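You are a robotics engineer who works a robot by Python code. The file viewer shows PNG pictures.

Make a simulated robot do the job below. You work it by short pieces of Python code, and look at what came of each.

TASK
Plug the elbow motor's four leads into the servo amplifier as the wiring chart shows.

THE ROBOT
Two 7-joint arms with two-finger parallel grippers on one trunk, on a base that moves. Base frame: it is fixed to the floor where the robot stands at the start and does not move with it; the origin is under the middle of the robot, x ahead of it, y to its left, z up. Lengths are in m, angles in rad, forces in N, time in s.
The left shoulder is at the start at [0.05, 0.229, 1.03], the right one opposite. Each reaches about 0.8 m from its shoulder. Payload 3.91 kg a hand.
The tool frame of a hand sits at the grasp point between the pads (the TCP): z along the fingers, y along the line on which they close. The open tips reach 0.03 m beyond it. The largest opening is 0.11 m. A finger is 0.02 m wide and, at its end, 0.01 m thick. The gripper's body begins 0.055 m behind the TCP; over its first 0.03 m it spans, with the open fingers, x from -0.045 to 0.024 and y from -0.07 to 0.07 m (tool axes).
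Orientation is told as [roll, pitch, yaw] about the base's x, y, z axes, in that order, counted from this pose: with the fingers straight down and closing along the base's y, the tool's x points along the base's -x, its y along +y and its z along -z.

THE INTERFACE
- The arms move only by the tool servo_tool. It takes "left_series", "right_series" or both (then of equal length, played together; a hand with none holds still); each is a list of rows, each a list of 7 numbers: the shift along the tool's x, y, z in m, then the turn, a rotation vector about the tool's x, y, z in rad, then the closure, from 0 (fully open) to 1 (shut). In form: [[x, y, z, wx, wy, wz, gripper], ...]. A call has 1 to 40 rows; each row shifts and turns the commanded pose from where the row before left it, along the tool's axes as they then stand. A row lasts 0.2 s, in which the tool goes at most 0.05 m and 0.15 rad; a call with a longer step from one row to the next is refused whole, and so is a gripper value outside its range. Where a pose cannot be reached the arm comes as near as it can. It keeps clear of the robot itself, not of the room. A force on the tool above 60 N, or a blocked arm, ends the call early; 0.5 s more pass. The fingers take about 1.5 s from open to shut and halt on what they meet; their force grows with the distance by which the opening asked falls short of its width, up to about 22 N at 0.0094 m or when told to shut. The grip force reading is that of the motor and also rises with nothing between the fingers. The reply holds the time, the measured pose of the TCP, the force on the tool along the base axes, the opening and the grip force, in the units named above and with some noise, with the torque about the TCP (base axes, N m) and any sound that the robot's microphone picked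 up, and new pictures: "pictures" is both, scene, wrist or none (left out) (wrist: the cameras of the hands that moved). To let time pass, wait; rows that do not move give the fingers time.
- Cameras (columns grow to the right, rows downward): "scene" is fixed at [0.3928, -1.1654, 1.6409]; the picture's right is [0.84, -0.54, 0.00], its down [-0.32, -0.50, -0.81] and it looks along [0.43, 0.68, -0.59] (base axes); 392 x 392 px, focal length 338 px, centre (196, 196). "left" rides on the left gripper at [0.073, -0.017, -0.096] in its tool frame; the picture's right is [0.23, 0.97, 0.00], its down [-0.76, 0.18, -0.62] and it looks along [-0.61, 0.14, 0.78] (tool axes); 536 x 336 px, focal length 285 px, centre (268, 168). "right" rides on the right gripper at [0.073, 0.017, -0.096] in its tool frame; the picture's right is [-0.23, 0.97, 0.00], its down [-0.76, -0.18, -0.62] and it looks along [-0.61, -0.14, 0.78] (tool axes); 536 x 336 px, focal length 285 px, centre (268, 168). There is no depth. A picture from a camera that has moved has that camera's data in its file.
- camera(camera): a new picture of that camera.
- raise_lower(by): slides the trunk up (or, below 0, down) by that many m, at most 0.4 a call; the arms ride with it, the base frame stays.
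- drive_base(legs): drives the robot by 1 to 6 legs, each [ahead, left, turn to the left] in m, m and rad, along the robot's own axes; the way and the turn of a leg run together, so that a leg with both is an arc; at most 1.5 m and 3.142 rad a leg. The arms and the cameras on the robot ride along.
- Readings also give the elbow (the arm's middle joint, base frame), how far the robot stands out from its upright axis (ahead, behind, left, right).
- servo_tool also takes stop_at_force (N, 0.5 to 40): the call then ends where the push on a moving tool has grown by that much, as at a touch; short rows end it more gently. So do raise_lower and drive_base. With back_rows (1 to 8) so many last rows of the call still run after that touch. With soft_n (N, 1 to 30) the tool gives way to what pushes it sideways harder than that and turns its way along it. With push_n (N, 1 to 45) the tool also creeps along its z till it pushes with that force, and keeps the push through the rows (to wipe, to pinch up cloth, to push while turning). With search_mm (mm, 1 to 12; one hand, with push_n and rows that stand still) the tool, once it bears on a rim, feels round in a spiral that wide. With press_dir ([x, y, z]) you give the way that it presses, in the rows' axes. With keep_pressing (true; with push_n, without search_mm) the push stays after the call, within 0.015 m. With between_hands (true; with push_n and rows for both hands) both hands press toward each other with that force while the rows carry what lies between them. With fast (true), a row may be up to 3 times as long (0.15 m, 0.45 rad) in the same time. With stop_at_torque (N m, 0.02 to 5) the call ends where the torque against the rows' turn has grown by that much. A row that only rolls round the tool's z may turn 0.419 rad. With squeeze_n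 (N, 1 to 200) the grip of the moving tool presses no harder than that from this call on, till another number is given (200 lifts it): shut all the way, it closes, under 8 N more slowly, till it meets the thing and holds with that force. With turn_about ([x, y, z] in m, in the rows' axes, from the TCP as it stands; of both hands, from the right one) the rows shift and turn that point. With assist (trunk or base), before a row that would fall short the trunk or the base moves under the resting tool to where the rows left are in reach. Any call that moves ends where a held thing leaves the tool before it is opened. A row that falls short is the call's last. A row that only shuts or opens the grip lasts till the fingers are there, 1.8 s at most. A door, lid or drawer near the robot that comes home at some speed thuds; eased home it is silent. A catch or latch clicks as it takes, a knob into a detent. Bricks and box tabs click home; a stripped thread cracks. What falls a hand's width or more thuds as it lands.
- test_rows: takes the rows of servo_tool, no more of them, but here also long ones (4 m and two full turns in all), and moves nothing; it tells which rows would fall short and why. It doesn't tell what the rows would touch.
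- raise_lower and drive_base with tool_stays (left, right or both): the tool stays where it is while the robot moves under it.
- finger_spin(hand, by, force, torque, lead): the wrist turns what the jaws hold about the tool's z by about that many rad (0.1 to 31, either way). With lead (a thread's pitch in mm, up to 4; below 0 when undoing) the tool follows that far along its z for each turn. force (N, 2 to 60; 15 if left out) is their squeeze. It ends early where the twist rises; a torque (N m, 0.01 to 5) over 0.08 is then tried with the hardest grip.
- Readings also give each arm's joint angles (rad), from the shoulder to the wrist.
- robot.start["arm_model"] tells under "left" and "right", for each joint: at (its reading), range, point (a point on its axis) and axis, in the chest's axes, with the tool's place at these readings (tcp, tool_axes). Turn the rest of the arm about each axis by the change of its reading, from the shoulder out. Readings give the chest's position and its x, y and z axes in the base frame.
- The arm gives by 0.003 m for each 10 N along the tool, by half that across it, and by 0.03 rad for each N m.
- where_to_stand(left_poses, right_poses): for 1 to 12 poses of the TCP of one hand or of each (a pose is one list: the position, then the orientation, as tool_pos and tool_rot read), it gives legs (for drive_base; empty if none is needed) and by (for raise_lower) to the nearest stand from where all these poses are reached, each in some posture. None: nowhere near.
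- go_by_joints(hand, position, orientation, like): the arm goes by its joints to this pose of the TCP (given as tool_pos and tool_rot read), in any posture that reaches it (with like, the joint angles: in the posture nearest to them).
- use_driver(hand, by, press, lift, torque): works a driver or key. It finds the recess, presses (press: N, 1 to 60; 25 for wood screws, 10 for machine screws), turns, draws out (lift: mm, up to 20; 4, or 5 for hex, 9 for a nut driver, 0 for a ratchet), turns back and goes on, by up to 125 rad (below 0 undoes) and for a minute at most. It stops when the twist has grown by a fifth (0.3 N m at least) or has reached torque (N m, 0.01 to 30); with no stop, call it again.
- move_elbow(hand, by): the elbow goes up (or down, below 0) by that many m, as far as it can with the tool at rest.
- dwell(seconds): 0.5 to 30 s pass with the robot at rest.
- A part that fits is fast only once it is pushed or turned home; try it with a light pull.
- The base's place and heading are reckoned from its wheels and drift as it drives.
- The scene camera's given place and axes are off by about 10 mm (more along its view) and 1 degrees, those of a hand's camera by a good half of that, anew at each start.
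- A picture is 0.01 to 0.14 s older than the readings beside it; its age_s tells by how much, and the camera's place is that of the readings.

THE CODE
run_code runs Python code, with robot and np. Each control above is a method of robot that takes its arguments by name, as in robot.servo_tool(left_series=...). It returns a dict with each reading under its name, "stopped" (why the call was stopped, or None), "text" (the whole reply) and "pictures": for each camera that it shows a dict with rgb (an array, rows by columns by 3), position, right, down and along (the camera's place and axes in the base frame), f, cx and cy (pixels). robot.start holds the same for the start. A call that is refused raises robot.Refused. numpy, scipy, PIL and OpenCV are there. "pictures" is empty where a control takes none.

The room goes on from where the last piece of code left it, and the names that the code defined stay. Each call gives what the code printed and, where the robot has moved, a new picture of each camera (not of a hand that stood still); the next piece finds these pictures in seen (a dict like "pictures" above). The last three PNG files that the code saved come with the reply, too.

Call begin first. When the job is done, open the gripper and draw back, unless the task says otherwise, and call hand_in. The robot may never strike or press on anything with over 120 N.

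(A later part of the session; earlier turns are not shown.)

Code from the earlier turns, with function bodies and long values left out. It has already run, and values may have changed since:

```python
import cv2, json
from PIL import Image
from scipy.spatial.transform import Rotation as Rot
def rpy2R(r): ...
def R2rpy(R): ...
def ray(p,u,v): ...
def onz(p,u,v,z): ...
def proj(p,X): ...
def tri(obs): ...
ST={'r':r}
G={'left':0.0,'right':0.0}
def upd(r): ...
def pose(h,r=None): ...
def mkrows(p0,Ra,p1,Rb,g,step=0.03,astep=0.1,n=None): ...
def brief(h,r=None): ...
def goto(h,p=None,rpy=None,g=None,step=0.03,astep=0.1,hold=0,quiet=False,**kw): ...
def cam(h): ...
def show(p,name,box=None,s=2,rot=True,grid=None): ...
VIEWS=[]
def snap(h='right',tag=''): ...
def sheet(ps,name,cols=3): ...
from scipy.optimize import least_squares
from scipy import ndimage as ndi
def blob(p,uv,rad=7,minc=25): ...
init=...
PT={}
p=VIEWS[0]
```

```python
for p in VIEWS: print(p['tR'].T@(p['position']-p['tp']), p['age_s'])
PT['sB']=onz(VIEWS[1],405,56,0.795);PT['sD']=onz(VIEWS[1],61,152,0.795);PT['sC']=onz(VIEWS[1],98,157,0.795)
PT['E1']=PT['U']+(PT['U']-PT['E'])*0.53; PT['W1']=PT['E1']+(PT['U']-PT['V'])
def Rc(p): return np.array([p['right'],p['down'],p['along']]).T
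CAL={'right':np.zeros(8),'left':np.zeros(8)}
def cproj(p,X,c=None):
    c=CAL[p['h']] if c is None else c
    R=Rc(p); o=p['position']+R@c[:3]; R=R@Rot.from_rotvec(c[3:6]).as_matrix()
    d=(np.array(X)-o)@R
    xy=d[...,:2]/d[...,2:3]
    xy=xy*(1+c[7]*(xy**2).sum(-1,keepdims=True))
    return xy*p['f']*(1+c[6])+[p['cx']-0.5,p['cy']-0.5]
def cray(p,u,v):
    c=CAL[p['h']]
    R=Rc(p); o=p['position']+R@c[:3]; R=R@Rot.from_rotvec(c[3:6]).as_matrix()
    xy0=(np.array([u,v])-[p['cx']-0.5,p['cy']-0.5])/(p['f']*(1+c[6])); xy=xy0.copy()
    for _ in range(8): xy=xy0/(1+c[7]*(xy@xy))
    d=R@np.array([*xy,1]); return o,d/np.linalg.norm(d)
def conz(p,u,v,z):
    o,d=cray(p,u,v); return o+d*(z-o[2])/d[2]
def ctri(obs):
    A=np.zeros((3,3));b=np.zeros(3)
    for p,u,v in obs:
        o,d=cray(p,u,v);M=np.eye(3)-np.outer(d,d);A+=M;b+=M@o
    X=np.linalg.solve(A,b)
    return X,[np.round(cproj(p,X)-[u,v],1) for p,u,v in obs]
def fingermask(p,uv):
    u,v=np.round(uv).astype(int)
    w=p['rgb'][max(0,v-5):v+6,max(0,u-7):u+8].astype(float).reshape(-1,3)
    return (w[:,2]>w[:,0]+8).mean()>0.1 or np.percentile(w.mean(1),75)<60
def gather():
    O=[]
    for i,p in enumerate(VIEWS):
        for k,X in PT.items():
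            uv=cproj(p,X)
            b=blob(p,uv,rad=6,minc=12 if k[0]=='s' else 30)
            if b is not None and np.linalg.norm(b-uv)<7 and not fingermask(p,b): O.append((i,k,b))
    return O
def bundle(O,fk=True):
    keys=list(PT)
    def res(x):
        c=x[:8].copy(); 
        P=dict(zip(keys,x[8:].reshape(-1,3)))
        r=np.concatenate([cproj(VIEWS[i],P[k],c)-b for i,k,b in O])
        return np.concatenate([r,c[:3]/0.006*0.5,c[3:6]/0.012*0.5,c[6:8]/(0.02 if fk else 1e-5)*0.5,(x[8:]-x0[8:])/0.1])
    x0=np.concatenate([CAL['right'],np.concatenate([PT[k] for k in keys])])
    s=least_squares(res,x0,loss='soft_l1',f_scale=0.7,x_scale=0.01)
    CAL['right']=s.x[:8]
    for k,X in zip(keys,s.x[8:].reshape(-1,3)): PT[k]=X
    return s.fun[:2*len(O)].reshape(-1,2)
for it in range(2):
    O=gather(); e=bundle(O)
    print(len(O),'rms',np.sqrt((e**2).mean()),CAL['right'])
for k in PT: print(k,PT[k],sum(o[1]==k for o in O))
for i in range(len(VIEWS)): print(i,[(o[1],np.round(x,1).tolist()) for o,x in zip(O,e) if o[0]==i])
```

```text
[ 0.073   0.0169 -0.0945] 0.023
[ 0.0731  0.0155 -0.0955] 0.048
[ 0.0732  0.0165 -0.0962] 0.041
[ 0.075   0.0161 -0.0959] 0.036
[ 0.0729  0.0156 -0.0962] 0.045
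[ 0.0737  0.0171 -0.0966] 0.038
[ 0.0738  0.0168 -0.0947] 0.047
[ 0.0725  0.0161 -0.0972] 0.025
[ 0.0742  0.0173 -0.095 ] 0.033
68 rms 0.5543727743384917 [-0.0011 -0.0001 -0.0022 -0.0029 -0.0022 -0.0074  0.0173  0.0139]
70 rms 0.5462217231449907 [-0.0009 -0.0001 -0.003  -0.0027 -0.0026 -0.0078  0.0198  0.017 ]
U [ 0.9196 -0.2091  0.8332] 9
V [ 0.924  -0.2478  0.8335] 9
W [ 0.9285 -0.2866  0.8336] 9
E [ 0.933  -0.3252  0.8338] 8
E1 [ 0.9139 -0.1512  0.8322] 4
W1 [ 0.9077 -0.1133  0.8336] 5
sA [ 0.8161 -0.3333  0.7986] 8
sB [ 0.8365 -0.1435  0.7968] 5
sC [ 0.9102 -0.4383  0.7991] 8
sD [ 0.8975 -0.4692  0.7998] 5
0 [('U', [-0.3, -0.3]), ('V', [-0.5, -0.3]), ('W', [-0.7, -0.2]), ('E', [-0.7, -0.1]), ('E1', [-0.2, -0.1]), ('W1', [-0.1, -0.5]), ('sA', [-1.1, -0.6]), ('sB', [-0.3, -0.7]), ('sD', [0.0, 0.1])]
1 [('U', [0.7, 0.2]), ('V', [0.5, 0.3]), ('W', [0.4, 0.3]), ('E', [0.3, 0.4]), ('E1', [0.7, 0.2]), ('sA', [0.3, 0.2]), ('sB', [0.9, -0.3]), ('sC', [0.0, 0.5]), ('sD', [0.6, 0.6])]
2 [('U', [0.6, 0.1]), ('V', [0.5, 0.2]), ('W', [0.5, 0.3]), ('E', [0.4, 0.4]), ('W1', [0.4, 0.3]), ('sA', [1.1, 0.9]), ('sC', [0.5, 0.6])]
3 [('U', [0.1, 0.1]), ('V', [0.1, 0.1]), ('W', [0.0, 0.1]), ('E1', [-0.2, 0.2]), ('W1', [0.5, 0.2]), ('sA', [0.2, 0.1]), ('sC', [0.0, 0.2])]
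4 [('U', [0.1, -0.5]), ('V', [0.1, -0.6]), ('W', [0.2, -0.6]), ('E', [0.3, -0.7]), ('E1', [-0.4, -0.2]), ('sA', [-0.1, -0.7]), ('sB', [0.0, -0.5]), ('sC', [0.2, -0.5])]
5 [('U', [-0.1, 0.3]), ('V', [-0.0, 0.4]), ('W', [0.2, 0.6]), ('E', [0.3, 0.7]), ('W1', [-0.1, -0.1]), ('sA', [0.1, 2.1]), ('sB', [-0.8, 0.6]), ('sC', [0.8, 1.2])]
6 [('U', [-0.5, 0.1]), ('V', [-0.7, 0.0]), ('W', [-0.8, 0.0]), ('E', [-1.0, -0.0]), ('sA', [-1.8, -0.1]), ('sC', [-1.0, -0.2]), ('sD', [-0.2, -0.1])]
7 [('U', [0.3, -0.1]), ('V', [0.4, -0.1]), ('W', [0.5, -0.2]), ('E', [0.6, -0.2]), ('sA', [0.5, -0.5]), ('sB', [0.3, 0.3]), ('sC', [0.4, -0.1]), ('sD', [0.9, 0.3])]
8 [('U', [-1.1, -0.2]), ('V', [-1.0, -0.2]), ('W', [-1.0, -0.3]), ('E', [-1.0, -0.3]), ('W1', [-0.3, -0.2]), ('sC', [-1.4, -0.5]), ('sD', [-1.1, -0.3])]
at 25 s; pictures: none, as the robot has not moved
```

```python
for i in range(5):
    r=robot.camera(camera='right'); p=dict(r['pictures']['right']); p['h']='right'
    if i==0: print(r['text'], r.keys())
    print(p['position'],p['along'],blob(p,(341,146)),blob(p,(197,173)))
for i in range(5):
    r=upd(robot.dwell(seconds=0.5)); print(r['right_tool_pos'],r['right_tool_rot'],r['chest position'],r['robot x, y, heading'])
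r=upd(robot.servo_tool(right_series=[[0,0,0,0,0,0,0]],pictures='wrist'))
p=r['pictures']['right'];tp,tR=pose('right');print(tR.T@(p['position']-tp),tp)
```

```text
taken dict_keys(['stopped', 'text', 'taken', 'pictures'])
[ 0.7498 -0.2526  0.9761] [ 0.7947 -0.0523 -0.6047] [340.9888 145.2881] [196.8316 171.9964]
[ 0.7498 -0.2526  0.9761] [ 0.7947 -0.0523 -0.6047] [340.978  145.2872] [196.8303 171.9962]
[ 0.7498 -0.2526  0.9761] [ 0.7947 -0.0523 -0.6047] [340.9838 145.2869] [196.8276 171.9926]
[ 0.7498 -0.2526  0.9761] [ 0.7947 -0.0523 -0.6047] [340.9822 145.2838] [196.8373 171.9888]
[ 0.7498 -0.2526  0.9761] [ 0.7947 -0.0523 -0.6047] [340.9877 145.2919] [196.834  171.9898]
[0.8466, -0.2588, 0.9027] [0.002, -0.253, 0.112] [0.2579, -0.0986, 1.1333] [0.2562, -0.0984, 0.111]
[0.8466, -0.2588, 0.9027] [0.002, -0.253, 0.112] [0.2579, -0.0986, 1.1333] [0.2562, -0.0984, 0.111]
[0.8466, -0.2588, 0.9027] [0.002, -0.253, 0.112] [0.2579, -0.0986, 1.1333] [0.2562, -0.0984, 0.111]
[0.8467, -0.2588, 0.9027] [0.002, -0.253, 0.112] [0.2579, -0.0986, 1.1333] [0.2562, -0.0984, 0.111]
[0.8466, -0.2588, 0.9027] [0.002, -0.253, 0.112] [0.2579, -0.0986, 1.1333] [0.2562, -0.0984, 0.111]
[ 0.074   0.0173 -0.0949] [ 0.8466 -0.2589  0.9027]
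at 28 s; pictures: scene
```

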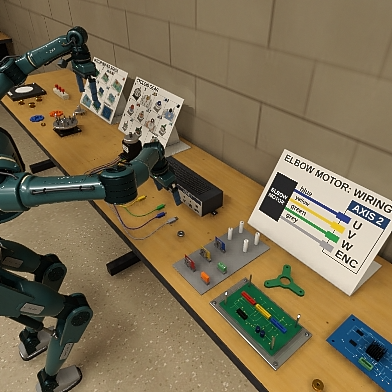

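```python
Rn=Rot.from_matrix([p['tR'].T@Rc(p) for p in VIEWS]).mean().as_matrix()
tn=np.mean([p['tR'].T@(p['position']-p['tp']) for p in VIEWS],0)
print(Rn,tn)
for p in VIEWS: print(Rot.from_matrix(Rn.T@p['tR'].T@Rc(p)).as_rotvec(), p['position']-(p['tp']+p['tR']@tn))
V0=VIEWS; PT0=dict(PT); C0=CAL['right'].copy()
V1=[]
for p in V0:
    q=dict(p); R=p['tR']@Rn; q['position']=p['tp']+p['tR']@tn; q['right'],q['down'],q['along']=R.T; V1.append(q)
for nm,VV in (('tool',V1),('cam',V0)):
  for fk in (True,False):
    VIEWS=VV; CAL['right']=np.zeros(8); PT.update(PT0)
    e=bundle(O,fk); e=bundle(O,fk); print(nm,fk,np.sqrt((e**2).mean()),CAL['right'],PT['U'],PT['E'],PT['sA'])
```

```text
[[-0.2267 -0.7614 -0.6073]
 [ 0.974  -0.1769 -0.1417]
 [ 0.0004 -0.6236  0.7817]] [ 0.0735  0.0164 -0.0957]
[-0.0014 -0.0015  0.0006] [ 0.0005  0.0005 -0.0013]
[0.0025 0.0019 0.0001] [ 0.0005 -0.0009 -0.0001]
[-0.0005 -0.0007  0.0006] [ 0.0002 -0.      0.0005]
[-0.0005  0.0009  0.0007] [-0.0012 -0.0011 -0.0002]
[ 0.0004 -0.0016 -0.0002] [ 0.0007 -0.0008  0.0002]
[ 0.0015 -0.0019  0.0015] [-0.0004  0.0009  0.0006]
[-0.0006  0.0018 -0.0027] [ 0.0002  0.0003 -0.001 ]
[-0.0008  0.0018 -0.    ] [ 0.0012 -0.0002  0.0013]
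[-0.0005 -0.0006 -0.0005] [-0.0005  0.0008 -0.0009]
tool True 0.5580966418411462 [ 0.0024  0.0015 -0.0033 -0.0024 -0.0072  0.0025  0.019   0.0097] [ 0.9183 -0.2076  0.8376] [ 0.9314 -0.3227  0.8368] [ 0.8153 -0.3296  0.8011]
tool False 0.5714341166366753 [ 0.0023  0.0015  0.0006 -0.0026 -0.0074  0.0013  0.     -0.    ] [ 0.9185 -0.2074  0.8373] [ 0.9318 -0.3232  0.8365] [ 0.8148 -0.3299  0.8014]
cam True 0.5462181629104061 [-0.0009 -0.0001 -0.003  -0.0027 -0.0026 -0.0078  0.0198  0.017 ] [ 0.9196 -0.2091  0.8332] [ 0.933  -0.3252  0.8338] [ 0.8161 -0.3333  0.7986]
cam False 0.5799655494508191 [-0.0005 -0.0002  0.0022 -0.0028 -0.0044 -0.0087  0.      0.    ] [ 0.9195 -0.2091  0.833 ] [ 0.9331 -0.3254  0.8336] [ 0.8157 -0.3334  0.799 ]
at 28 s; pictures: none, as the robot has not moved
```

```python
VIEWS=V0; CAL['right']=np.zeros(8); PT.update(PT0); e=bundle(O,False)
goto('right',[0.80,-0.26,0.92],[0,0,0.11])
FV=[]
for g in (0,0.45,0.75,0.89):
    G['right']=g
    upd(robot.servo_tool(right_series=[[0,0,0,0,0,0,g]]*2))
    p=snap(); p['w']=ST['r']['right_grip_width']; FV.append(VIEWS.pop()); print(p['w'])
def tproj(p,Xt): return cproj(p,p['tp']+np.array(Xt)@p['tR'].T)
ims=[]
for p in FV:
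    s=3; x0,y0,x1,y1=140,60,420,230
    c=cv2.resize(np.ascontiguousarray(p['rgb'][y0:y1,x0:x1]),None,fx=s,fy=s,interpolation=cv2.INTER_CUBIC)
    for sy in (-1,1):
        for sx in (-1,1):
            uv=tproj(p,[sx*0.01,sy*p['w']/2,0.03]); print(np.round(uv,1),end=' ')
            cv2.circle(c,(int((uv[0]-x0+.5)*s),int((uv[1]-y0+.5)*s)),3,(255,0,0),1)
    print()
    ims.append(c)
Image.fromarray(np.vstack([np.hstack(ims[:2]),np.hstack(ims[2:])])).save('a.png')
```

```text
right t 29.4 pos [0.7984, -0.2603, 0.919] rot [0.002, 0.0, 0.105] F [0.0, 0.5, 0.8] T [-0.01, 0.0, -0.04] w 0.1101 ff 0.0 stop None
    ["right joints allow a turn about the tool's z of: [5.411, -0.524]"]
0.1101
0.0605
0.0278
0.0118
[174.9 161.4] [158.2 130.7] [382.8 122.7] [383.8  84.5] 
[217.9 153.3] [204.5 121. ] [332. 132.] [328.2  95.7] 
[247.4 147.9] [236.4 114.7] [299.7 138.2] [293.1 103.1] 
[262.2 145.1] [252.3 111.3] [284.4 140.9] [276.4 106.3]
at 35 s; pictures: scene, right, a.png
```

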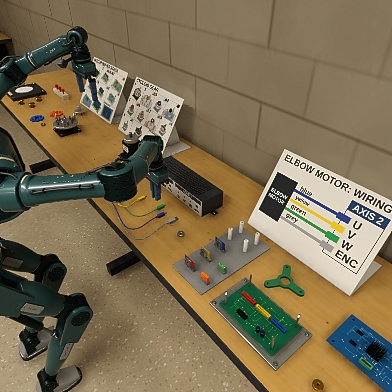

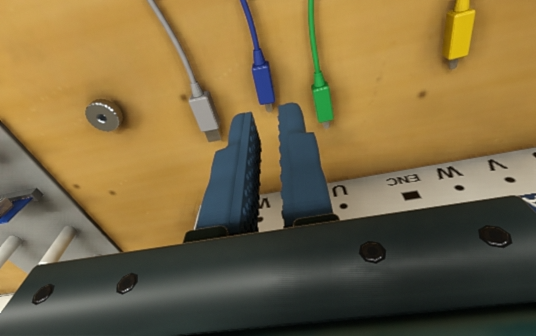

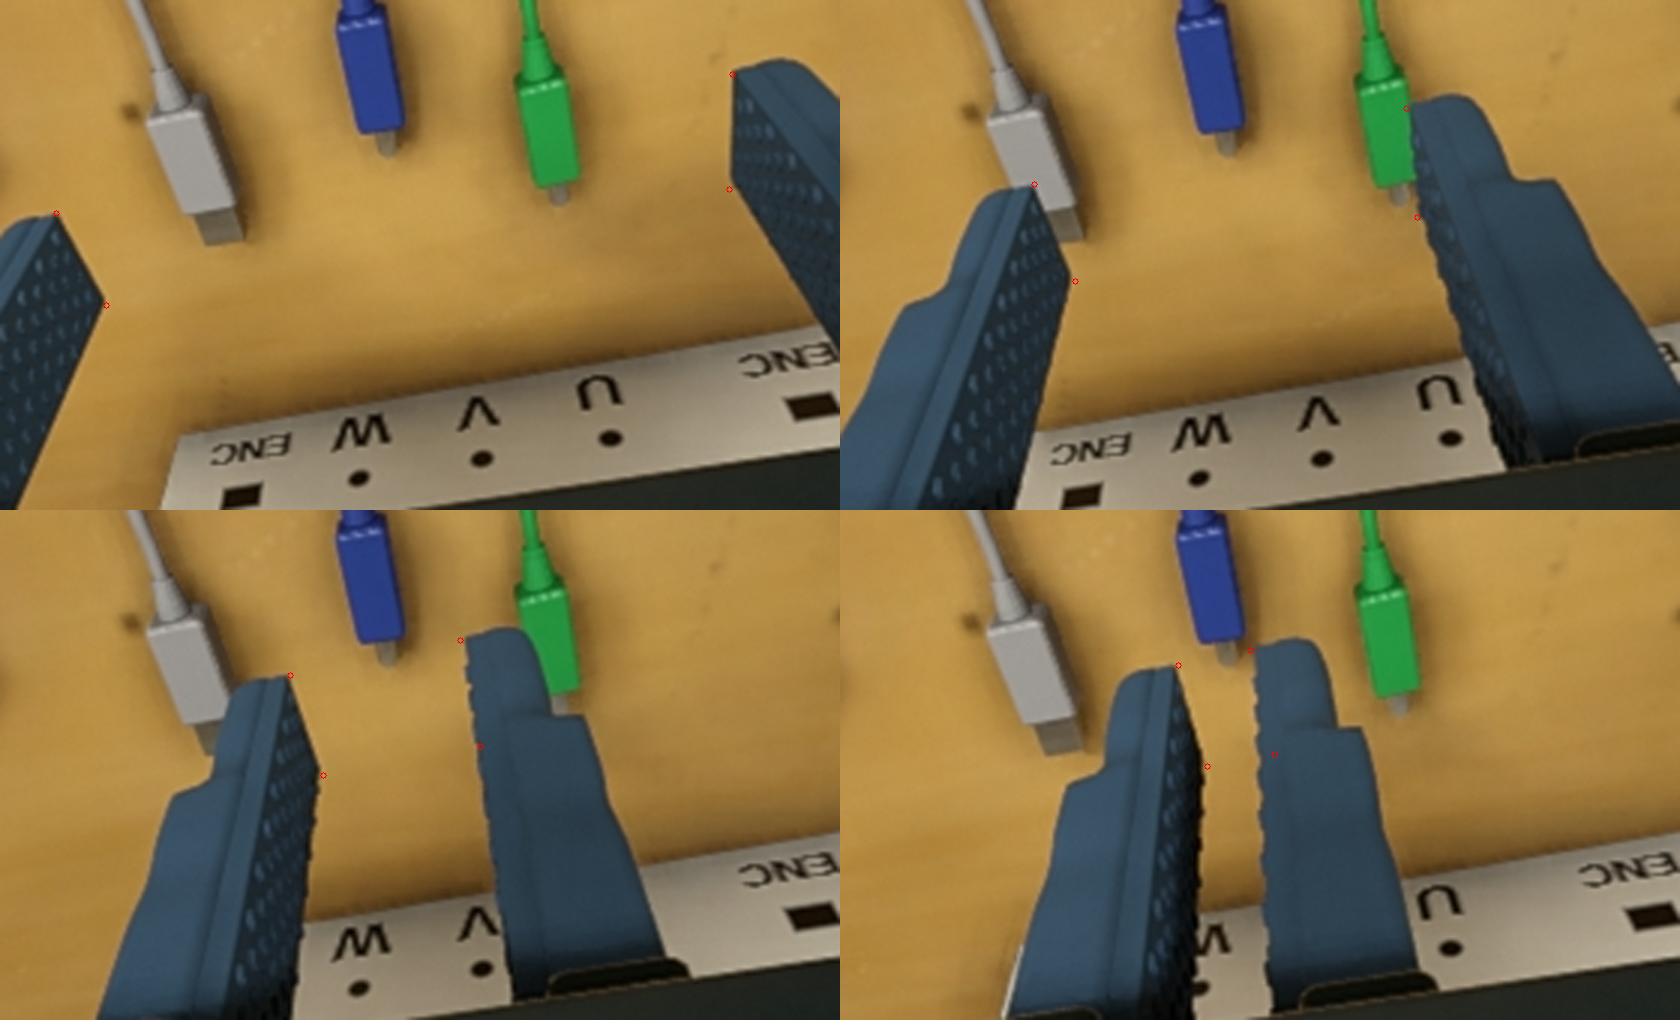

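```python
goto('right',[0.86,-0.31,0.875],[0,-0.55,0.11],g=0,hold=3)
pE=snap()
uv=cproj(pE,PT['E']).astype(int);print(uv)
show(pE,'a.png',(uv[0]-60,uv[1]-50,uv[0]+140,uv[1]+50),7,grid=10)
goto('right',[0.81,-0.305,0.86],[0,0.1,0.11])
pG1=snap()
show(pG1,'b.png',(190,50,410,210),6,grid=10)
goto('right',[0.81,-0.305,0.87],[0.45,0.1,0.3])
pG2=snap()
show(pG2,'c.png',(150,50,370,210),6,grid=10)
```

```text
right t 36.8 pos [0.8609, -0.3096, 0.8757] rot [-0.003, -0.545, 0.116] F [-0.4, -0.7, 0.2] T [-0.03, -0.02, 0.01] w 0.1096 ff 0.1 stop None
    ["right joints allow a turn about the tool's z of: [5.411, -1.047]"]
[248 148]
right t 39.2 pos [0.8105, -0.3052, 0.8581] rot [0.003, 0.104, 0.11] F [-0.3, 0.1, -0.6] T [0.0, 0.02, -0.01] w 0.1096 ff 0.2 stop None
    ["right joints allow a turn about the tool's z of: [5.585, -0.349]"]
right t 41.1 pos [0.8097, -0.3061, 0.8708] rot [0.448, 0.098, 0.301] F [0.1, -0.9, 0.1] T [-0.02, 0.01, -0.02] w 0.1096 ff 0.1 stop None
    ["right joints allow a turn about the tool's z of: [6.283, 0.0]"]
at 42 s; pictures: scene, right, a.png, b.png, c.png
```

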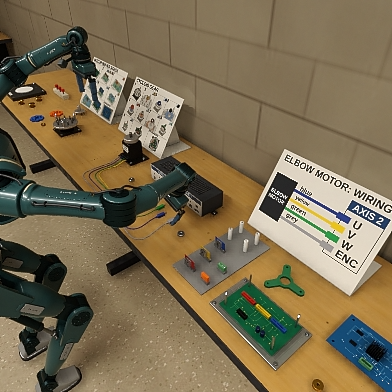

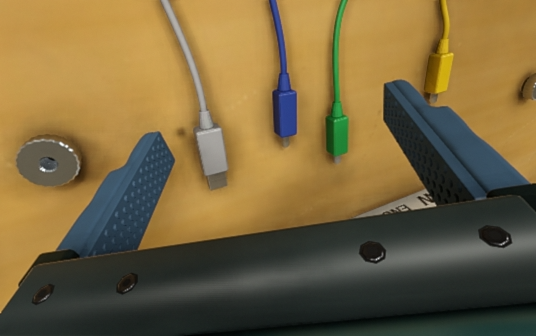

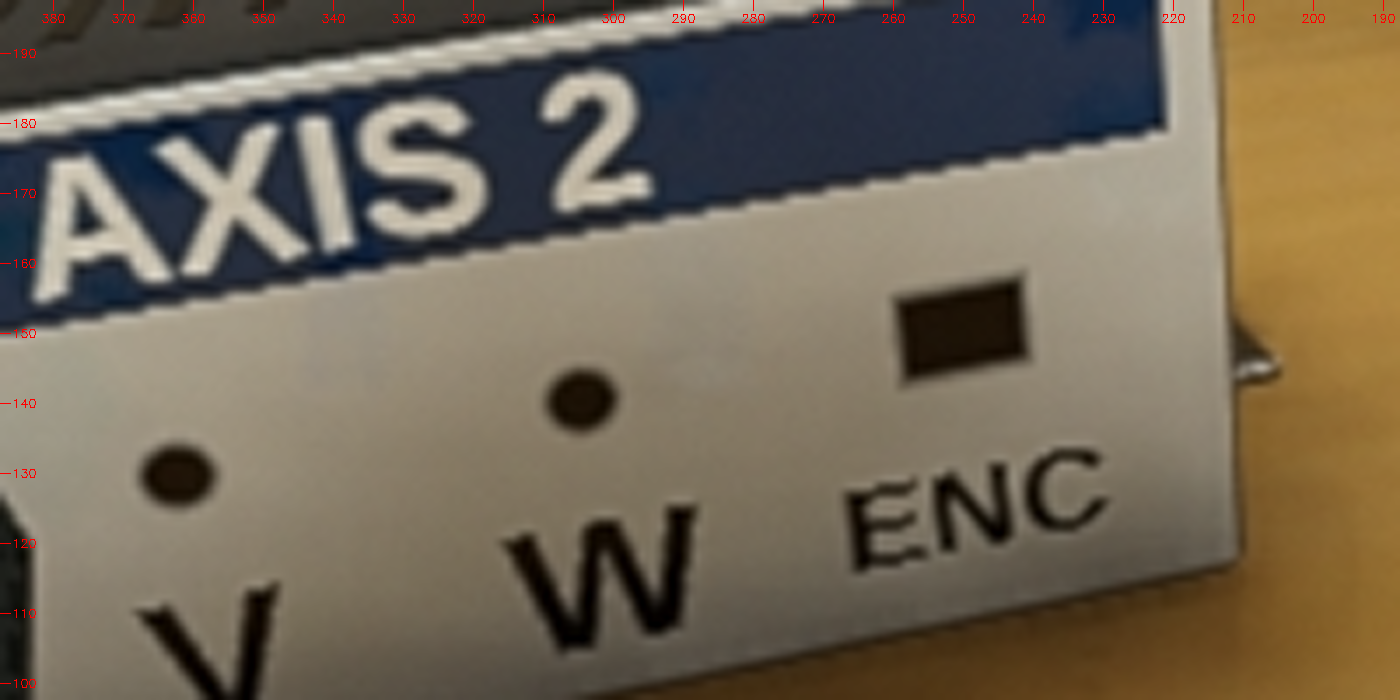

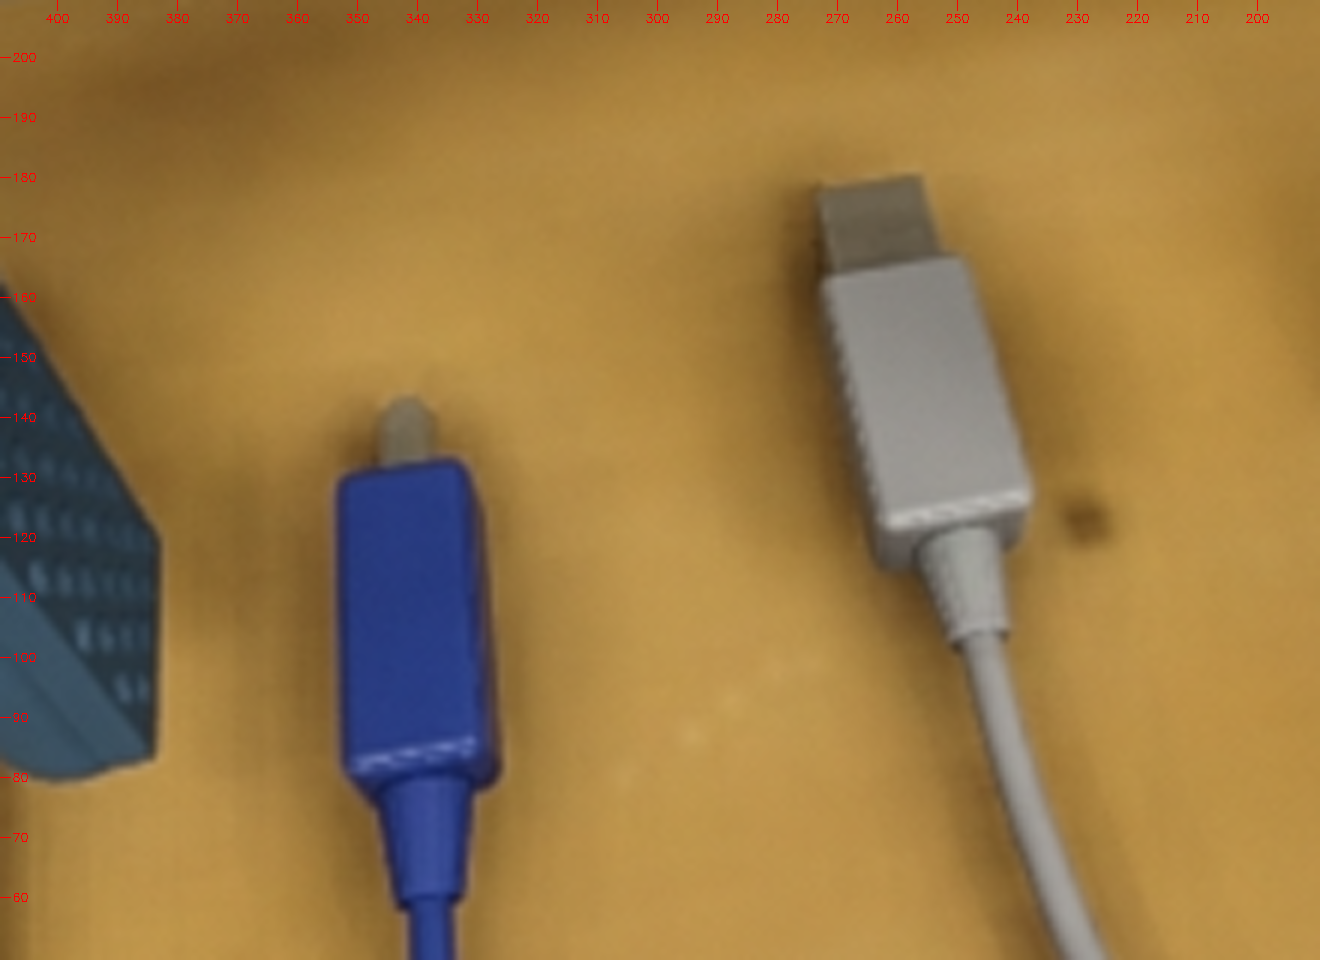

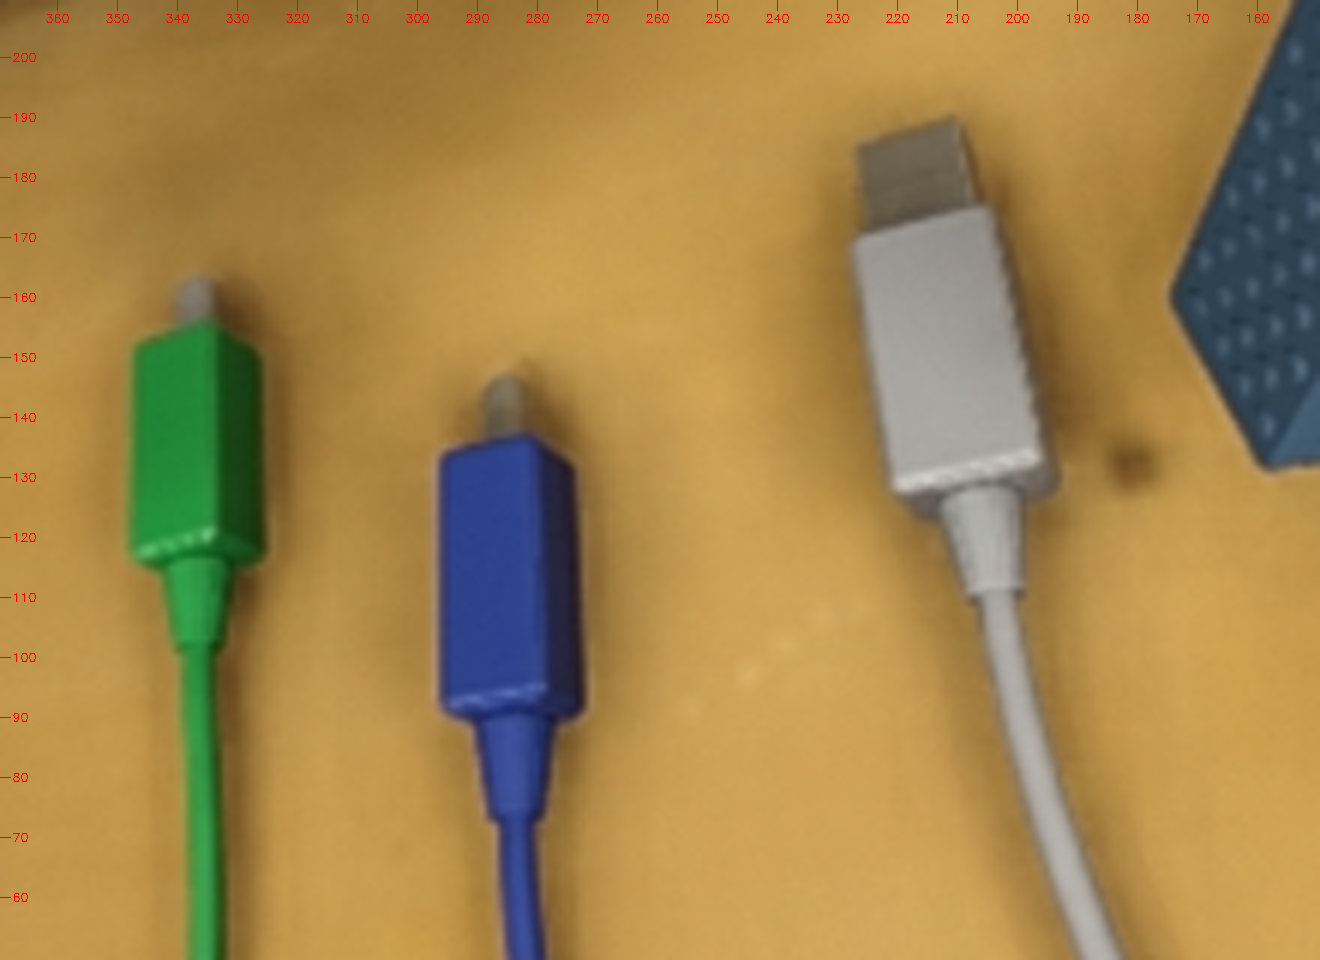

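```python
O=gather(); e=bundle(O,False); print(len(O),np.sqrt((e**2).mean()),CAL['right'])
for k in PT: print(k,PT[k])
def d2p(box,s,X,Y): return box[2]-X/s-0.5, box[3]-Y/s-0.5
B1=(190,50,410,210);B2=(150,50,370,210)
C={}
for n,a,b in [('gtL',(815,187),(855,147)),('gtR',(921,175),(955,117)),('gfL',(822,280),(853,240)),('gfR',(965,256),(990,204)),('grL',(885,528),(893,493)),('grR',(1030,497),(1042,460)),('bfL',(337,478),(440,455)),('bfR',(465,459),(533,433)),('brL',(345,770),(442,708)),('brR',(480,750),(548,692)),('bt',(407,396),(505,373))]:
    X,er=ctri([(pG1,*d2p(B1,6,*a)),(pG2,*d2p(B2,6,*b))]); C[n]=X; print(n,X,er)
dS=PT['U']-PT['E']; YAW=np.arctan2(-dS[0],dS[1]); print('yaw',YAW,np.linalg.norm(dS)/3)
N=np.array([np.cos(YAW),np.sin(YAW),0]); T=np.array([-np.sin(YAW),np.cos(YAW),0]); Z=np.array([0,0,1.])
def onface(p,u,v):
    o,d=cray(p,u,v); X=o+d*((PT['E']-o)@N)/(d@N); return np.array([(X-PT['E'])@T,X[2]])
BE=(188,98,388,198)
for a in [(895,298),(1023,276),(1029,357),(903,384),(545,400),(618,400),(581,369),(581,432),(1240,562),(700,672)]: print(onface(pE,*d2p(BE,7,*a)))
```

```text
75 0.6340371540654964 [-0.0009 -0.0013  0.003  -0.0067 -0.0034 -0.0099  0.      0.    ]
U [ 0.9193 -0.2094  0.8331]
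V [ 0.9232 -0.2481  0.8341]
W [ 0.9276 -0.2866  0.8344]
E [ 0.933  -0.3253  0.8338]
E1 [ 0.9145 -0.1508  0.8312]
W1 [ 0.9079 -0.113   0.8325]
sA [ 0.8159 -0.333   0.7994]
sB [ 0.8361 -0.1439  0.7965]
sC [ 0.9099 -0.4391  0.7996]
sD [ 0.8974 -0.4712  0.8001]
gtL [ 0.8478 -0.3084  0.8149] [array([-0.2, -0.6]), array([0.3, 0.5])]
gtR [ 0.8486 -0.3193  0.8151] [array([-0., -0.]), array([0.1, 0. ])]
gfL [ 0.8364 -0.3078  0.8155] [array([-0.1, -0.3]), array([0.2, 0.3])]
gfR [ 0.8374 -0.3222  0.8162] [array([-0.1, -0.3]), array([0.2, 0.3])]
grL [ 0.8087 -0.3106  0.8169] [array([-0.3, -0.8]), array([0.3, 0.7])]
grR [ 0.8109 -0.3243  0.8153] [array([-0.4, -1. ]), array([0.5, 1. ])]
bfL [ 0.8181 -0.2626  0.8183] [array([-0.2, -0.4]), array([0.2, 0.3])]
bfR [ 0.8186 -0.2739  0.819 ] [array([-0.1, -0.1]), array([0.1, 0.1])]
brL [ 0.7917 -0.2645  0.8183] [array([-0.3, -0.8]), array([0.3, 0.7])]
brR [ 0.793  -0.2749  0.8159] [array([-0.2, -0.7]), array([0.3, 0.6])]
bt [ 0.8284 -0.2676  0.8138] [array([-0.1, -0.3]), array([0.1, 0.2])]
yaw 0.1174150684834098 0.03891578196607618
[0.007  0.8401]
[-0.0063  0.84  ]
[-0.0063  0.831 ]
[0.0071 0.8306]
[0.0426 0.8358]
[0.0356 0.8345]
[0.0387 0.8384]
[0.0397 0.8317]
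[-0.028   0.8021]
[0.0316 0.802 ]
at 42 s; pictures: none, as the robot has not moved
```

```python
def gw(w): return float(np.clip(1-w/0.11,0,1))
goto('right',[0.821,-0.316,0.875],[0,0,0.096],g=gw(0.04),hold=2)
goto('right',[0.821,-0.316,0.853],[0,0,0.096],step=0.01,hold=3)
p=snap(); B=(200,70,340,210); show(p,'a.png',B,7,grid=10); brief('right')
```

```text
right t 43.0 pos [0.8207, -0.3167, 0.8752] rot [0.002, -0.002, 0.097] F [0.4, -0.4, -0.2] T [0.02, 0.01, 0.01] w 0.0397 ff 0.0 stop None
    ["right joints allow a turn about the tool's z of: [5.585, -0.349]"]
right t 44.3 pos [0.8197, -0.3144, 0.8521] rot [0.003, -0.001, 0.1] F [0.5, 0.4, 0.1] T [0.02, -0.01, 0.0] w 0.0397 ff 0.1 stop None
    ["right joints allow a turn about the tool's z of: [5.585, -0.349]"]
right t 44.8 pos [0.8196, -0.3144, 0.8522] rot [0.003, -0.001, 0.1] F [0.5, -0.3, 0.0] T [0.02, 0.0, 0.0] w 0.0397 ff 0.0 stop None
at 45 s; pictures: scene, right, a.png
```

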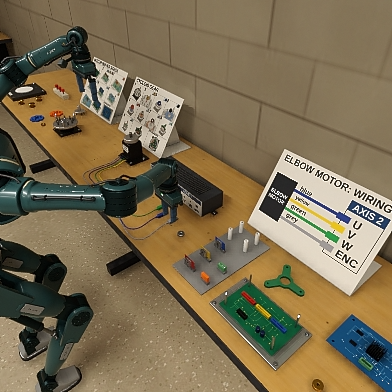

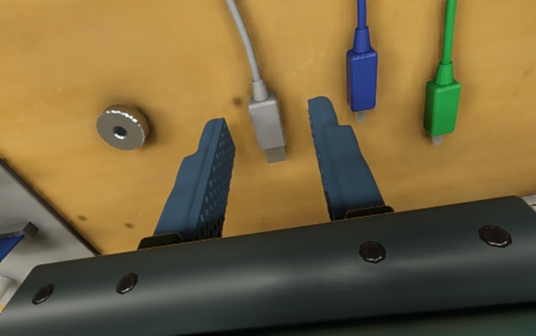

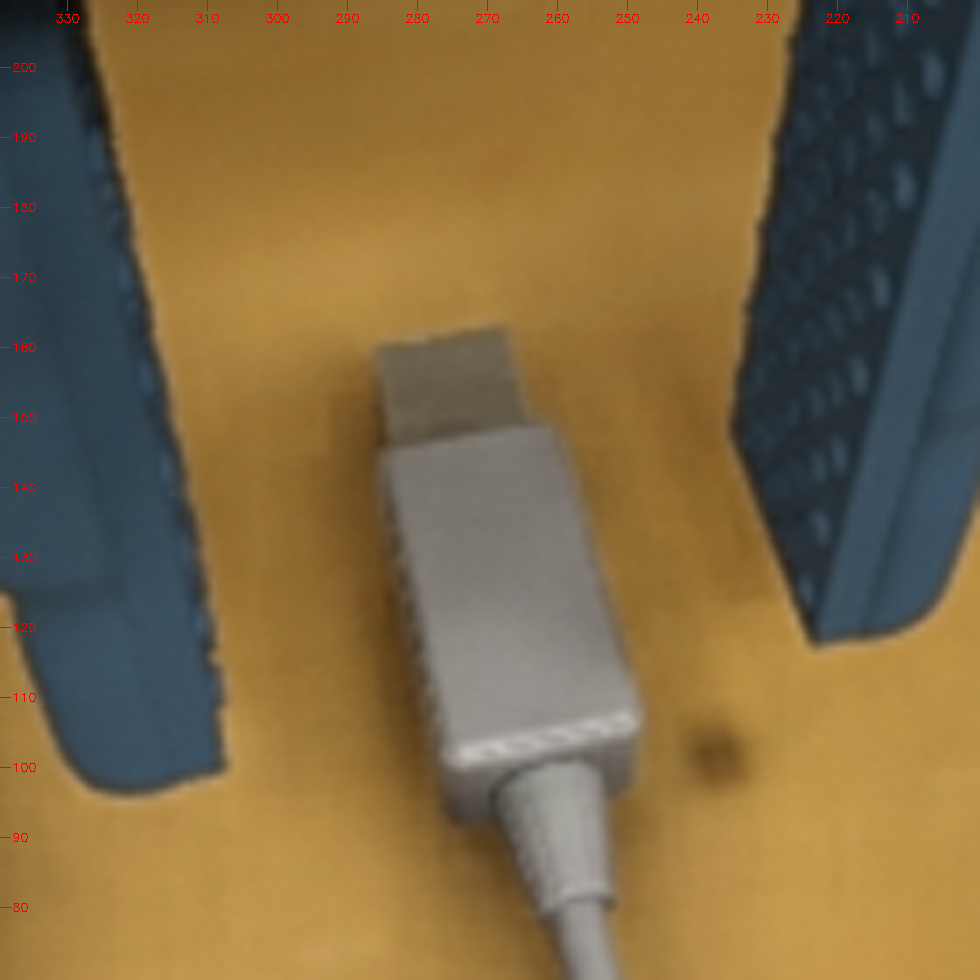

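```python
pG3=p
def rel(h,d,rv=(0,0,0),n=1,hold=0,g=None,quiet=False,**kw):
    # d, rv in base axes
    if g is not None: G[h]=g
    _,R=pose(h); rows=[]; rvt=R.T@np.array(rv,float)/n
    for i in range(n):
        rows.append([*map(float,R.T@np.array(d,float)/n),*map(float,rvt),G[h]]); R=R@Rot.from_rotvec(rvt).as_matrix()
    rows+=[[0,0,0,0,0,0,G[h]]]*hold
    r=upd(robot.servo_tool(**{h+'_series':rows},**kw))
    if not quiet: brief(h)
    return r
rel('right',[0,0,-0.014],n=3)
rel('right',[0,0,-0.014],n=14,stop_at_force=3)
p=snap(); print(ST['r']['right_mean force'],pose('right')[0], p['position']); show(p,'a.png',B,7,grid=10)
```

```text
right t 45.8 pos [0.8221, -0.3155, 0.8369] rot [0.003, -0.001, 0.1] F [0.1, 0.0, 0.0] T [-0.03, -0.03, 0.0] w 0.0397 ff 0.0 stop None
    ["right joints allow a turn about the tool's z of: [5.585, -0.349]"]
right t 48.6 pos [0.8197, -0.3152, 0.8296] rot [0.003, -0.001, 0.1] F [-0.6, 0.4, 1.0] T [0.01, -0.01, -0.01] w 0.0397 ff 0.0 stop stopped in row 12 (right hand): the force on the tool changed by as much as was asked; the commanded pose now lies on the row's line, as far along as the tool got
    ["right joints allow a turn about the tool's z of: [5.411, -0.349]", "stopped in row 12 (right hand): the force on the tool changed by as much as was asked; the commanded pose now lies on the row's line, as far along as the tool got"]
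[-0.24, -0.19, 0.33] [ 0.8197 -0.3152  0.8296] [ 0.7459 -0.3056  0.9251]
at 49 s; pictures: scene, right, a.png
```

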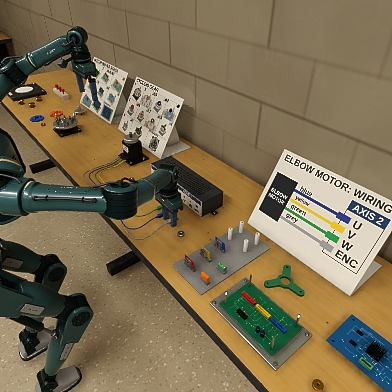

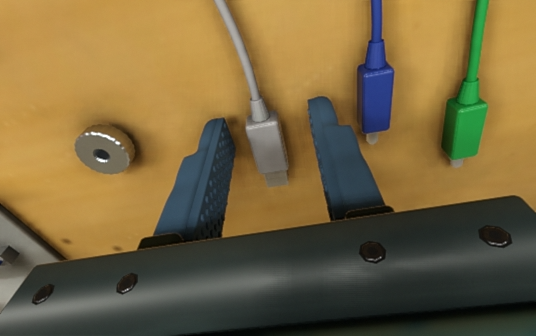

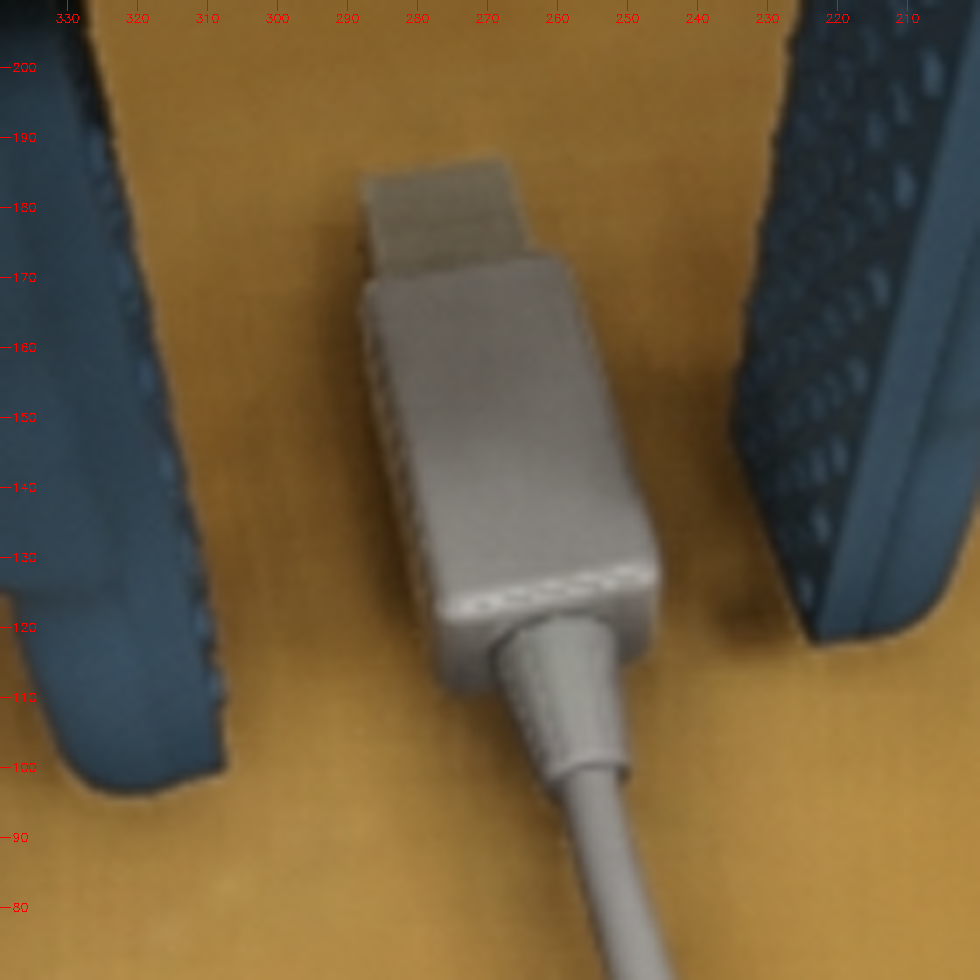

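```python
pG4=p
# extra hand-picked plug features
B=(200,70,340,210)
EX=[]
for n,a,b,c,d in [('gtL',(815,187),(855,147),(376,348),(362,180)),('gtR',(921,175),(955,117),(507,327),(503,159)),('gfL',(822,280),(853,240),(383,453),(366,287)),('gfR',(965,256),(990,204),(555,426),(564,255)),('grL',(885,528),(893,493),(449,760),(440,614)),('grR',(1030,497),(1042,460),(639,720),(657,576))]:
    PT[n]=C[n]
    for q,bx,s,xy in ((pG1,B1,6,a),(pG2,B2,6,b),(pG3,B,7,c),(pG4,B,7,d)):
        EX.append(([i for i,v in enumerate(VIEWS) if v is q][0],n,np.array(d2p(bx,s,*xy))))
LM=['U','V','W','E','E1','W1','sA','sB','sC','sD']
def gather1(p,tol=6):
    O=[]
    for k in LM:
        uv=cproj(p,PT[k])
        b=blob(p,uv,rad=6,minc=12 if k[0]=='s' else 30)
        if b is not None and np.linalg.norm(b-uv)<tol and not fingermask(p,b): O.append((k,b))
    return O
O=[(i,k,b) for i,p in enumerate(VIEWS) for k,b in gather1(p)]+EX
# camera = tool * mount ; tool prior from both readings
Rn0=np.array([[-0.2267,-0.7614,-0.6073],[0.974,-0.1769,-0.1417],[0.0004,-0.6236,0.7817]]);Rn0=Rot.from_matrix(Rn0).as_matrix()
tn0=np.mean([p['tR'].T@(p['position']-p['tp']) for p in VIEWS+FV],0);print(tn0)
def prior(p):
    R2=Rc(p)@Rn0.T; t2=p['position']-R2@tn0
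    return (t2+p['tp'])/2, Rot.from_matrix([R2,p['tR']]).mean().as_matrix()
def mproj(Xt,m):
    d=(np.array(Xt)-tn0-m[:3])@(Rn0@Rot.from_rotvec(m[3:6]).as_matrix())
    xy=d[...,:2]/d[...,2:3]; xy=xy*(1+m[7]*(xy**2).sum(-1,keepdims=True))
    return xy*285.2*(1+m[6])+[267.5,167.5]
FO=[([0.0095,0.0199,0.03],d2p(B,7,226,768)),([0.0095,-0.0199,0.03],d2p(B,7,815,645)),([-0.0095,-0.0199,0.03],d2p(B,7,732,432)),
    ([0.0095,0.055,0.03],(140+733/3-.5,60+72/3-.5)),([-0.0095,0.055,0.03],(140+731/3-.5,60+178/3-.5)),([0.0095,-0.055,0.03],(140+56/3-.5,60+214/3-.5)),([-0.0095,-0.055,0.03],(140+104/3-.5,60+299/3-.5))]
keys=list(PT); pri=[prior(p) for p in VIEWS]; nv=len(VIEWS)
def res(x):
    m=x[:8]; D=x[8:8+6*nv].reshape(-1,6); P=dict(zip(keys,x[8+6*nv:].reshape(-1,3)))
    Rs=[pri[i][1]@Rot.from_rotvec(D[i,3:]).as_matrix() for i in range(nv)]
    Xt=np.array([(P[k]-pri[i][0]-D[i,:3])@Rs[i] for i,k,b in O])
    r=(mproj(Xt,m)-np.array([o[2] for o in O]))/np.array([[0.15 if o[1] in 'UVWE' else 0.5] for o in O])
    rf=(mproj(np.array([f[0] for f in FO]),m)-np.array([f[1] for f in FO]))/0.8
    return np.concatenate([r.ravel(),rf.ravel(),m[:3]/0.004,m[3:6]/0.008,m[6:8]/0.01,(D[:,:3]/0.0007).ravel(),(D[:,3:]/0.002).ravel()])
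x0=np.concatenate([np.zeros(8+6*nv),np.concatenate([PT[k] for k in keys])])
s=least_squares(res,x0,loss='soft_l1',f_scale=1.5,x_scale=0.01)
M=s.x[:8]; D=s.x[8:8+6*nv].reshape(-1,6); print('mount',M,'res',np.sqrt((s.fun[:2*len(O)]**2).mean()),s.fun[2*len(O):2*len(O)+14]*0.8, D.std(0))
for k,X in zip(keys,s.x[8+6*nv:].reshape(-1,3)): PT[k]=X; print(k,X)
for i,p in enumerate(VIEWS): p['ft']=pri[i][0]+D[i,:3]; p['fR']=pri[i][1]@Rot.from_rotvec(D[i,3:]).as_matrix()
print(pG4['ft'])
for k in keys[10:]: print(k,(PT[k]-pG4['ft'])@pG4['fR'])
```

```text
[ 0.0729  0.0168 -0.0957]
mount [-0.002   0.0001  0.0018 -0.0055 -0.006  -0.0009  0.0027 -0.0003] res 0.30151323656035683 [-1.6942 -0.2722  1.354  -0.6449  1.0715  0.119  -0.5977 -0.4653 -0.5986  0.6648  0.248  -0.1188  0.3343  0.6587] [0.0005 0.0003 0.0005 0.0004 0.0005 0.0005]
U [ 0.9197 -0.2089  0.8357]
V [ 0.924  -0.2473  0.8357]
W [ 0.9282 -0.2857  0.8356]
E [ 0.9327 -0.3241  0.8355]
E1 [ 0.9136 -0.1516  0.8355]
W1 [ 0.9092 -0.1133  0.8357]
sA [ 0.8167 -0.3312  0.7999]
sB [ 0.8376 -0.1433  0.8001]
sC [ 0.9098 -0.438   0.7995]
sD [ 0.8968 -0.4704  0.7995]
gtL [ 0.8523 -0.3083  0.8106]
gtR [ 0.853  -0.3195  0.8107]
gfL [ 0.8402 -0.3077  0.8122]
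gfR [ 0.8413 -0.3222  0.8123]
grL [ 0.812  -0.31    0.8135]
grR [ 0.8141 -0.3243  0.8118]
[ 0.8209 -0.3148  0.8305]
gtL [-0.0318  0.0033  0.0199]
gtR [-0.0315 -0.008   0.0198]
gfL [-0.0199  0.0051  0.0183]
gfR [-0.0195 -0.0095  0.0182]
grL [0.0084 0.0055 0.0171]
grR [ 0.0078 -0.0089  0.0187]
at 49 s; pictures: none, as the robot has not moved
```

```python
dS=PT['W1']-PT['E']; YAW=np.arctan2(-dS[0],dS[1]); print('yaw',YAW)
N=np.array([np.cos(YAW),np.sin(YAW),0]); T=np.array([-np.sin(YAW),np.cos(YAW),0])
rel('right',[0,0,0.0012])
_,R=pose('right')
rel('right',R@np.array([-0.004,-0.002,0]),n=2,hold=1)
upd(robot.servo_tool(right_series=[[0,0,0,0,0,0,gw(0.02)]]))
G['right']=1.0
upd(robot.servo_tool(right_series=[[0,0,0,0,0,0,1.0]]*3)); brief('right')
pH0=snap(); show(pH0,'a.png',B,7,grid=10)
rel('right',[0,0,0.03],n=5,hold=1)
pH1=snap(); show(pH1,'b.png',B,7,grid=10); brief('right')
```

```text
yaw 0.11089888005300061
right t 49.6 pos [0.8208, -0.316, 0.8307] rot [0.004, -0.002, 0.098] F [-0.1, -0.1, 0.5] T [0.01, 0.0, -0.01] w 0.0397 ff 0.1 stop None
    ["right joints allow a turn about the tool's z of: [5.411, -0.349]"]
right t 50.5 pos [0.8247, -0.3168, 0.8317] rot [0.004, -0.002, 0.098] F [0.7, -0.6, -0.2] T [-0.02, 0.04, 0.01] w 0.0397 ff 0.0 stop None
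    ["right joints allow a turn about the tool's z of: [5.585, -0.349]"]
right t 52.2 pos [0.8247, -0.3167, 0.8317] rot [0.002, -0.002, 0.098] F [-0.6, -0.3, -0.3] T [-0.02, -0.03, 0.02] w 0.0149 ff 22.0 stop None
    ["right joints allow a turn about the tool's z of: [5.585, -0.349]"]
right t 54.2 pos [0.8255, -0.3168, 0.8616] rot [0.002, -0.002, 0.098] F [-0.5, -0.4, -0.7] T [-0.01, 0.01, 0.01] w 0.0149 ff 21.8 stop None
    ["right joints allow a turn about the tool's z of: [5.585, -0.349]"]
right t 54.7 pos [0.8255, -0.3167, 0.8615] rot [0.002, -0.002, 0.098] F [0.2, 0.2, -0.8] T [-0.01, 0.02, 0.01] w 0.0149 ff 22.2 stop None
at 55 s; pictures: scene, right, a.png, b.png
```

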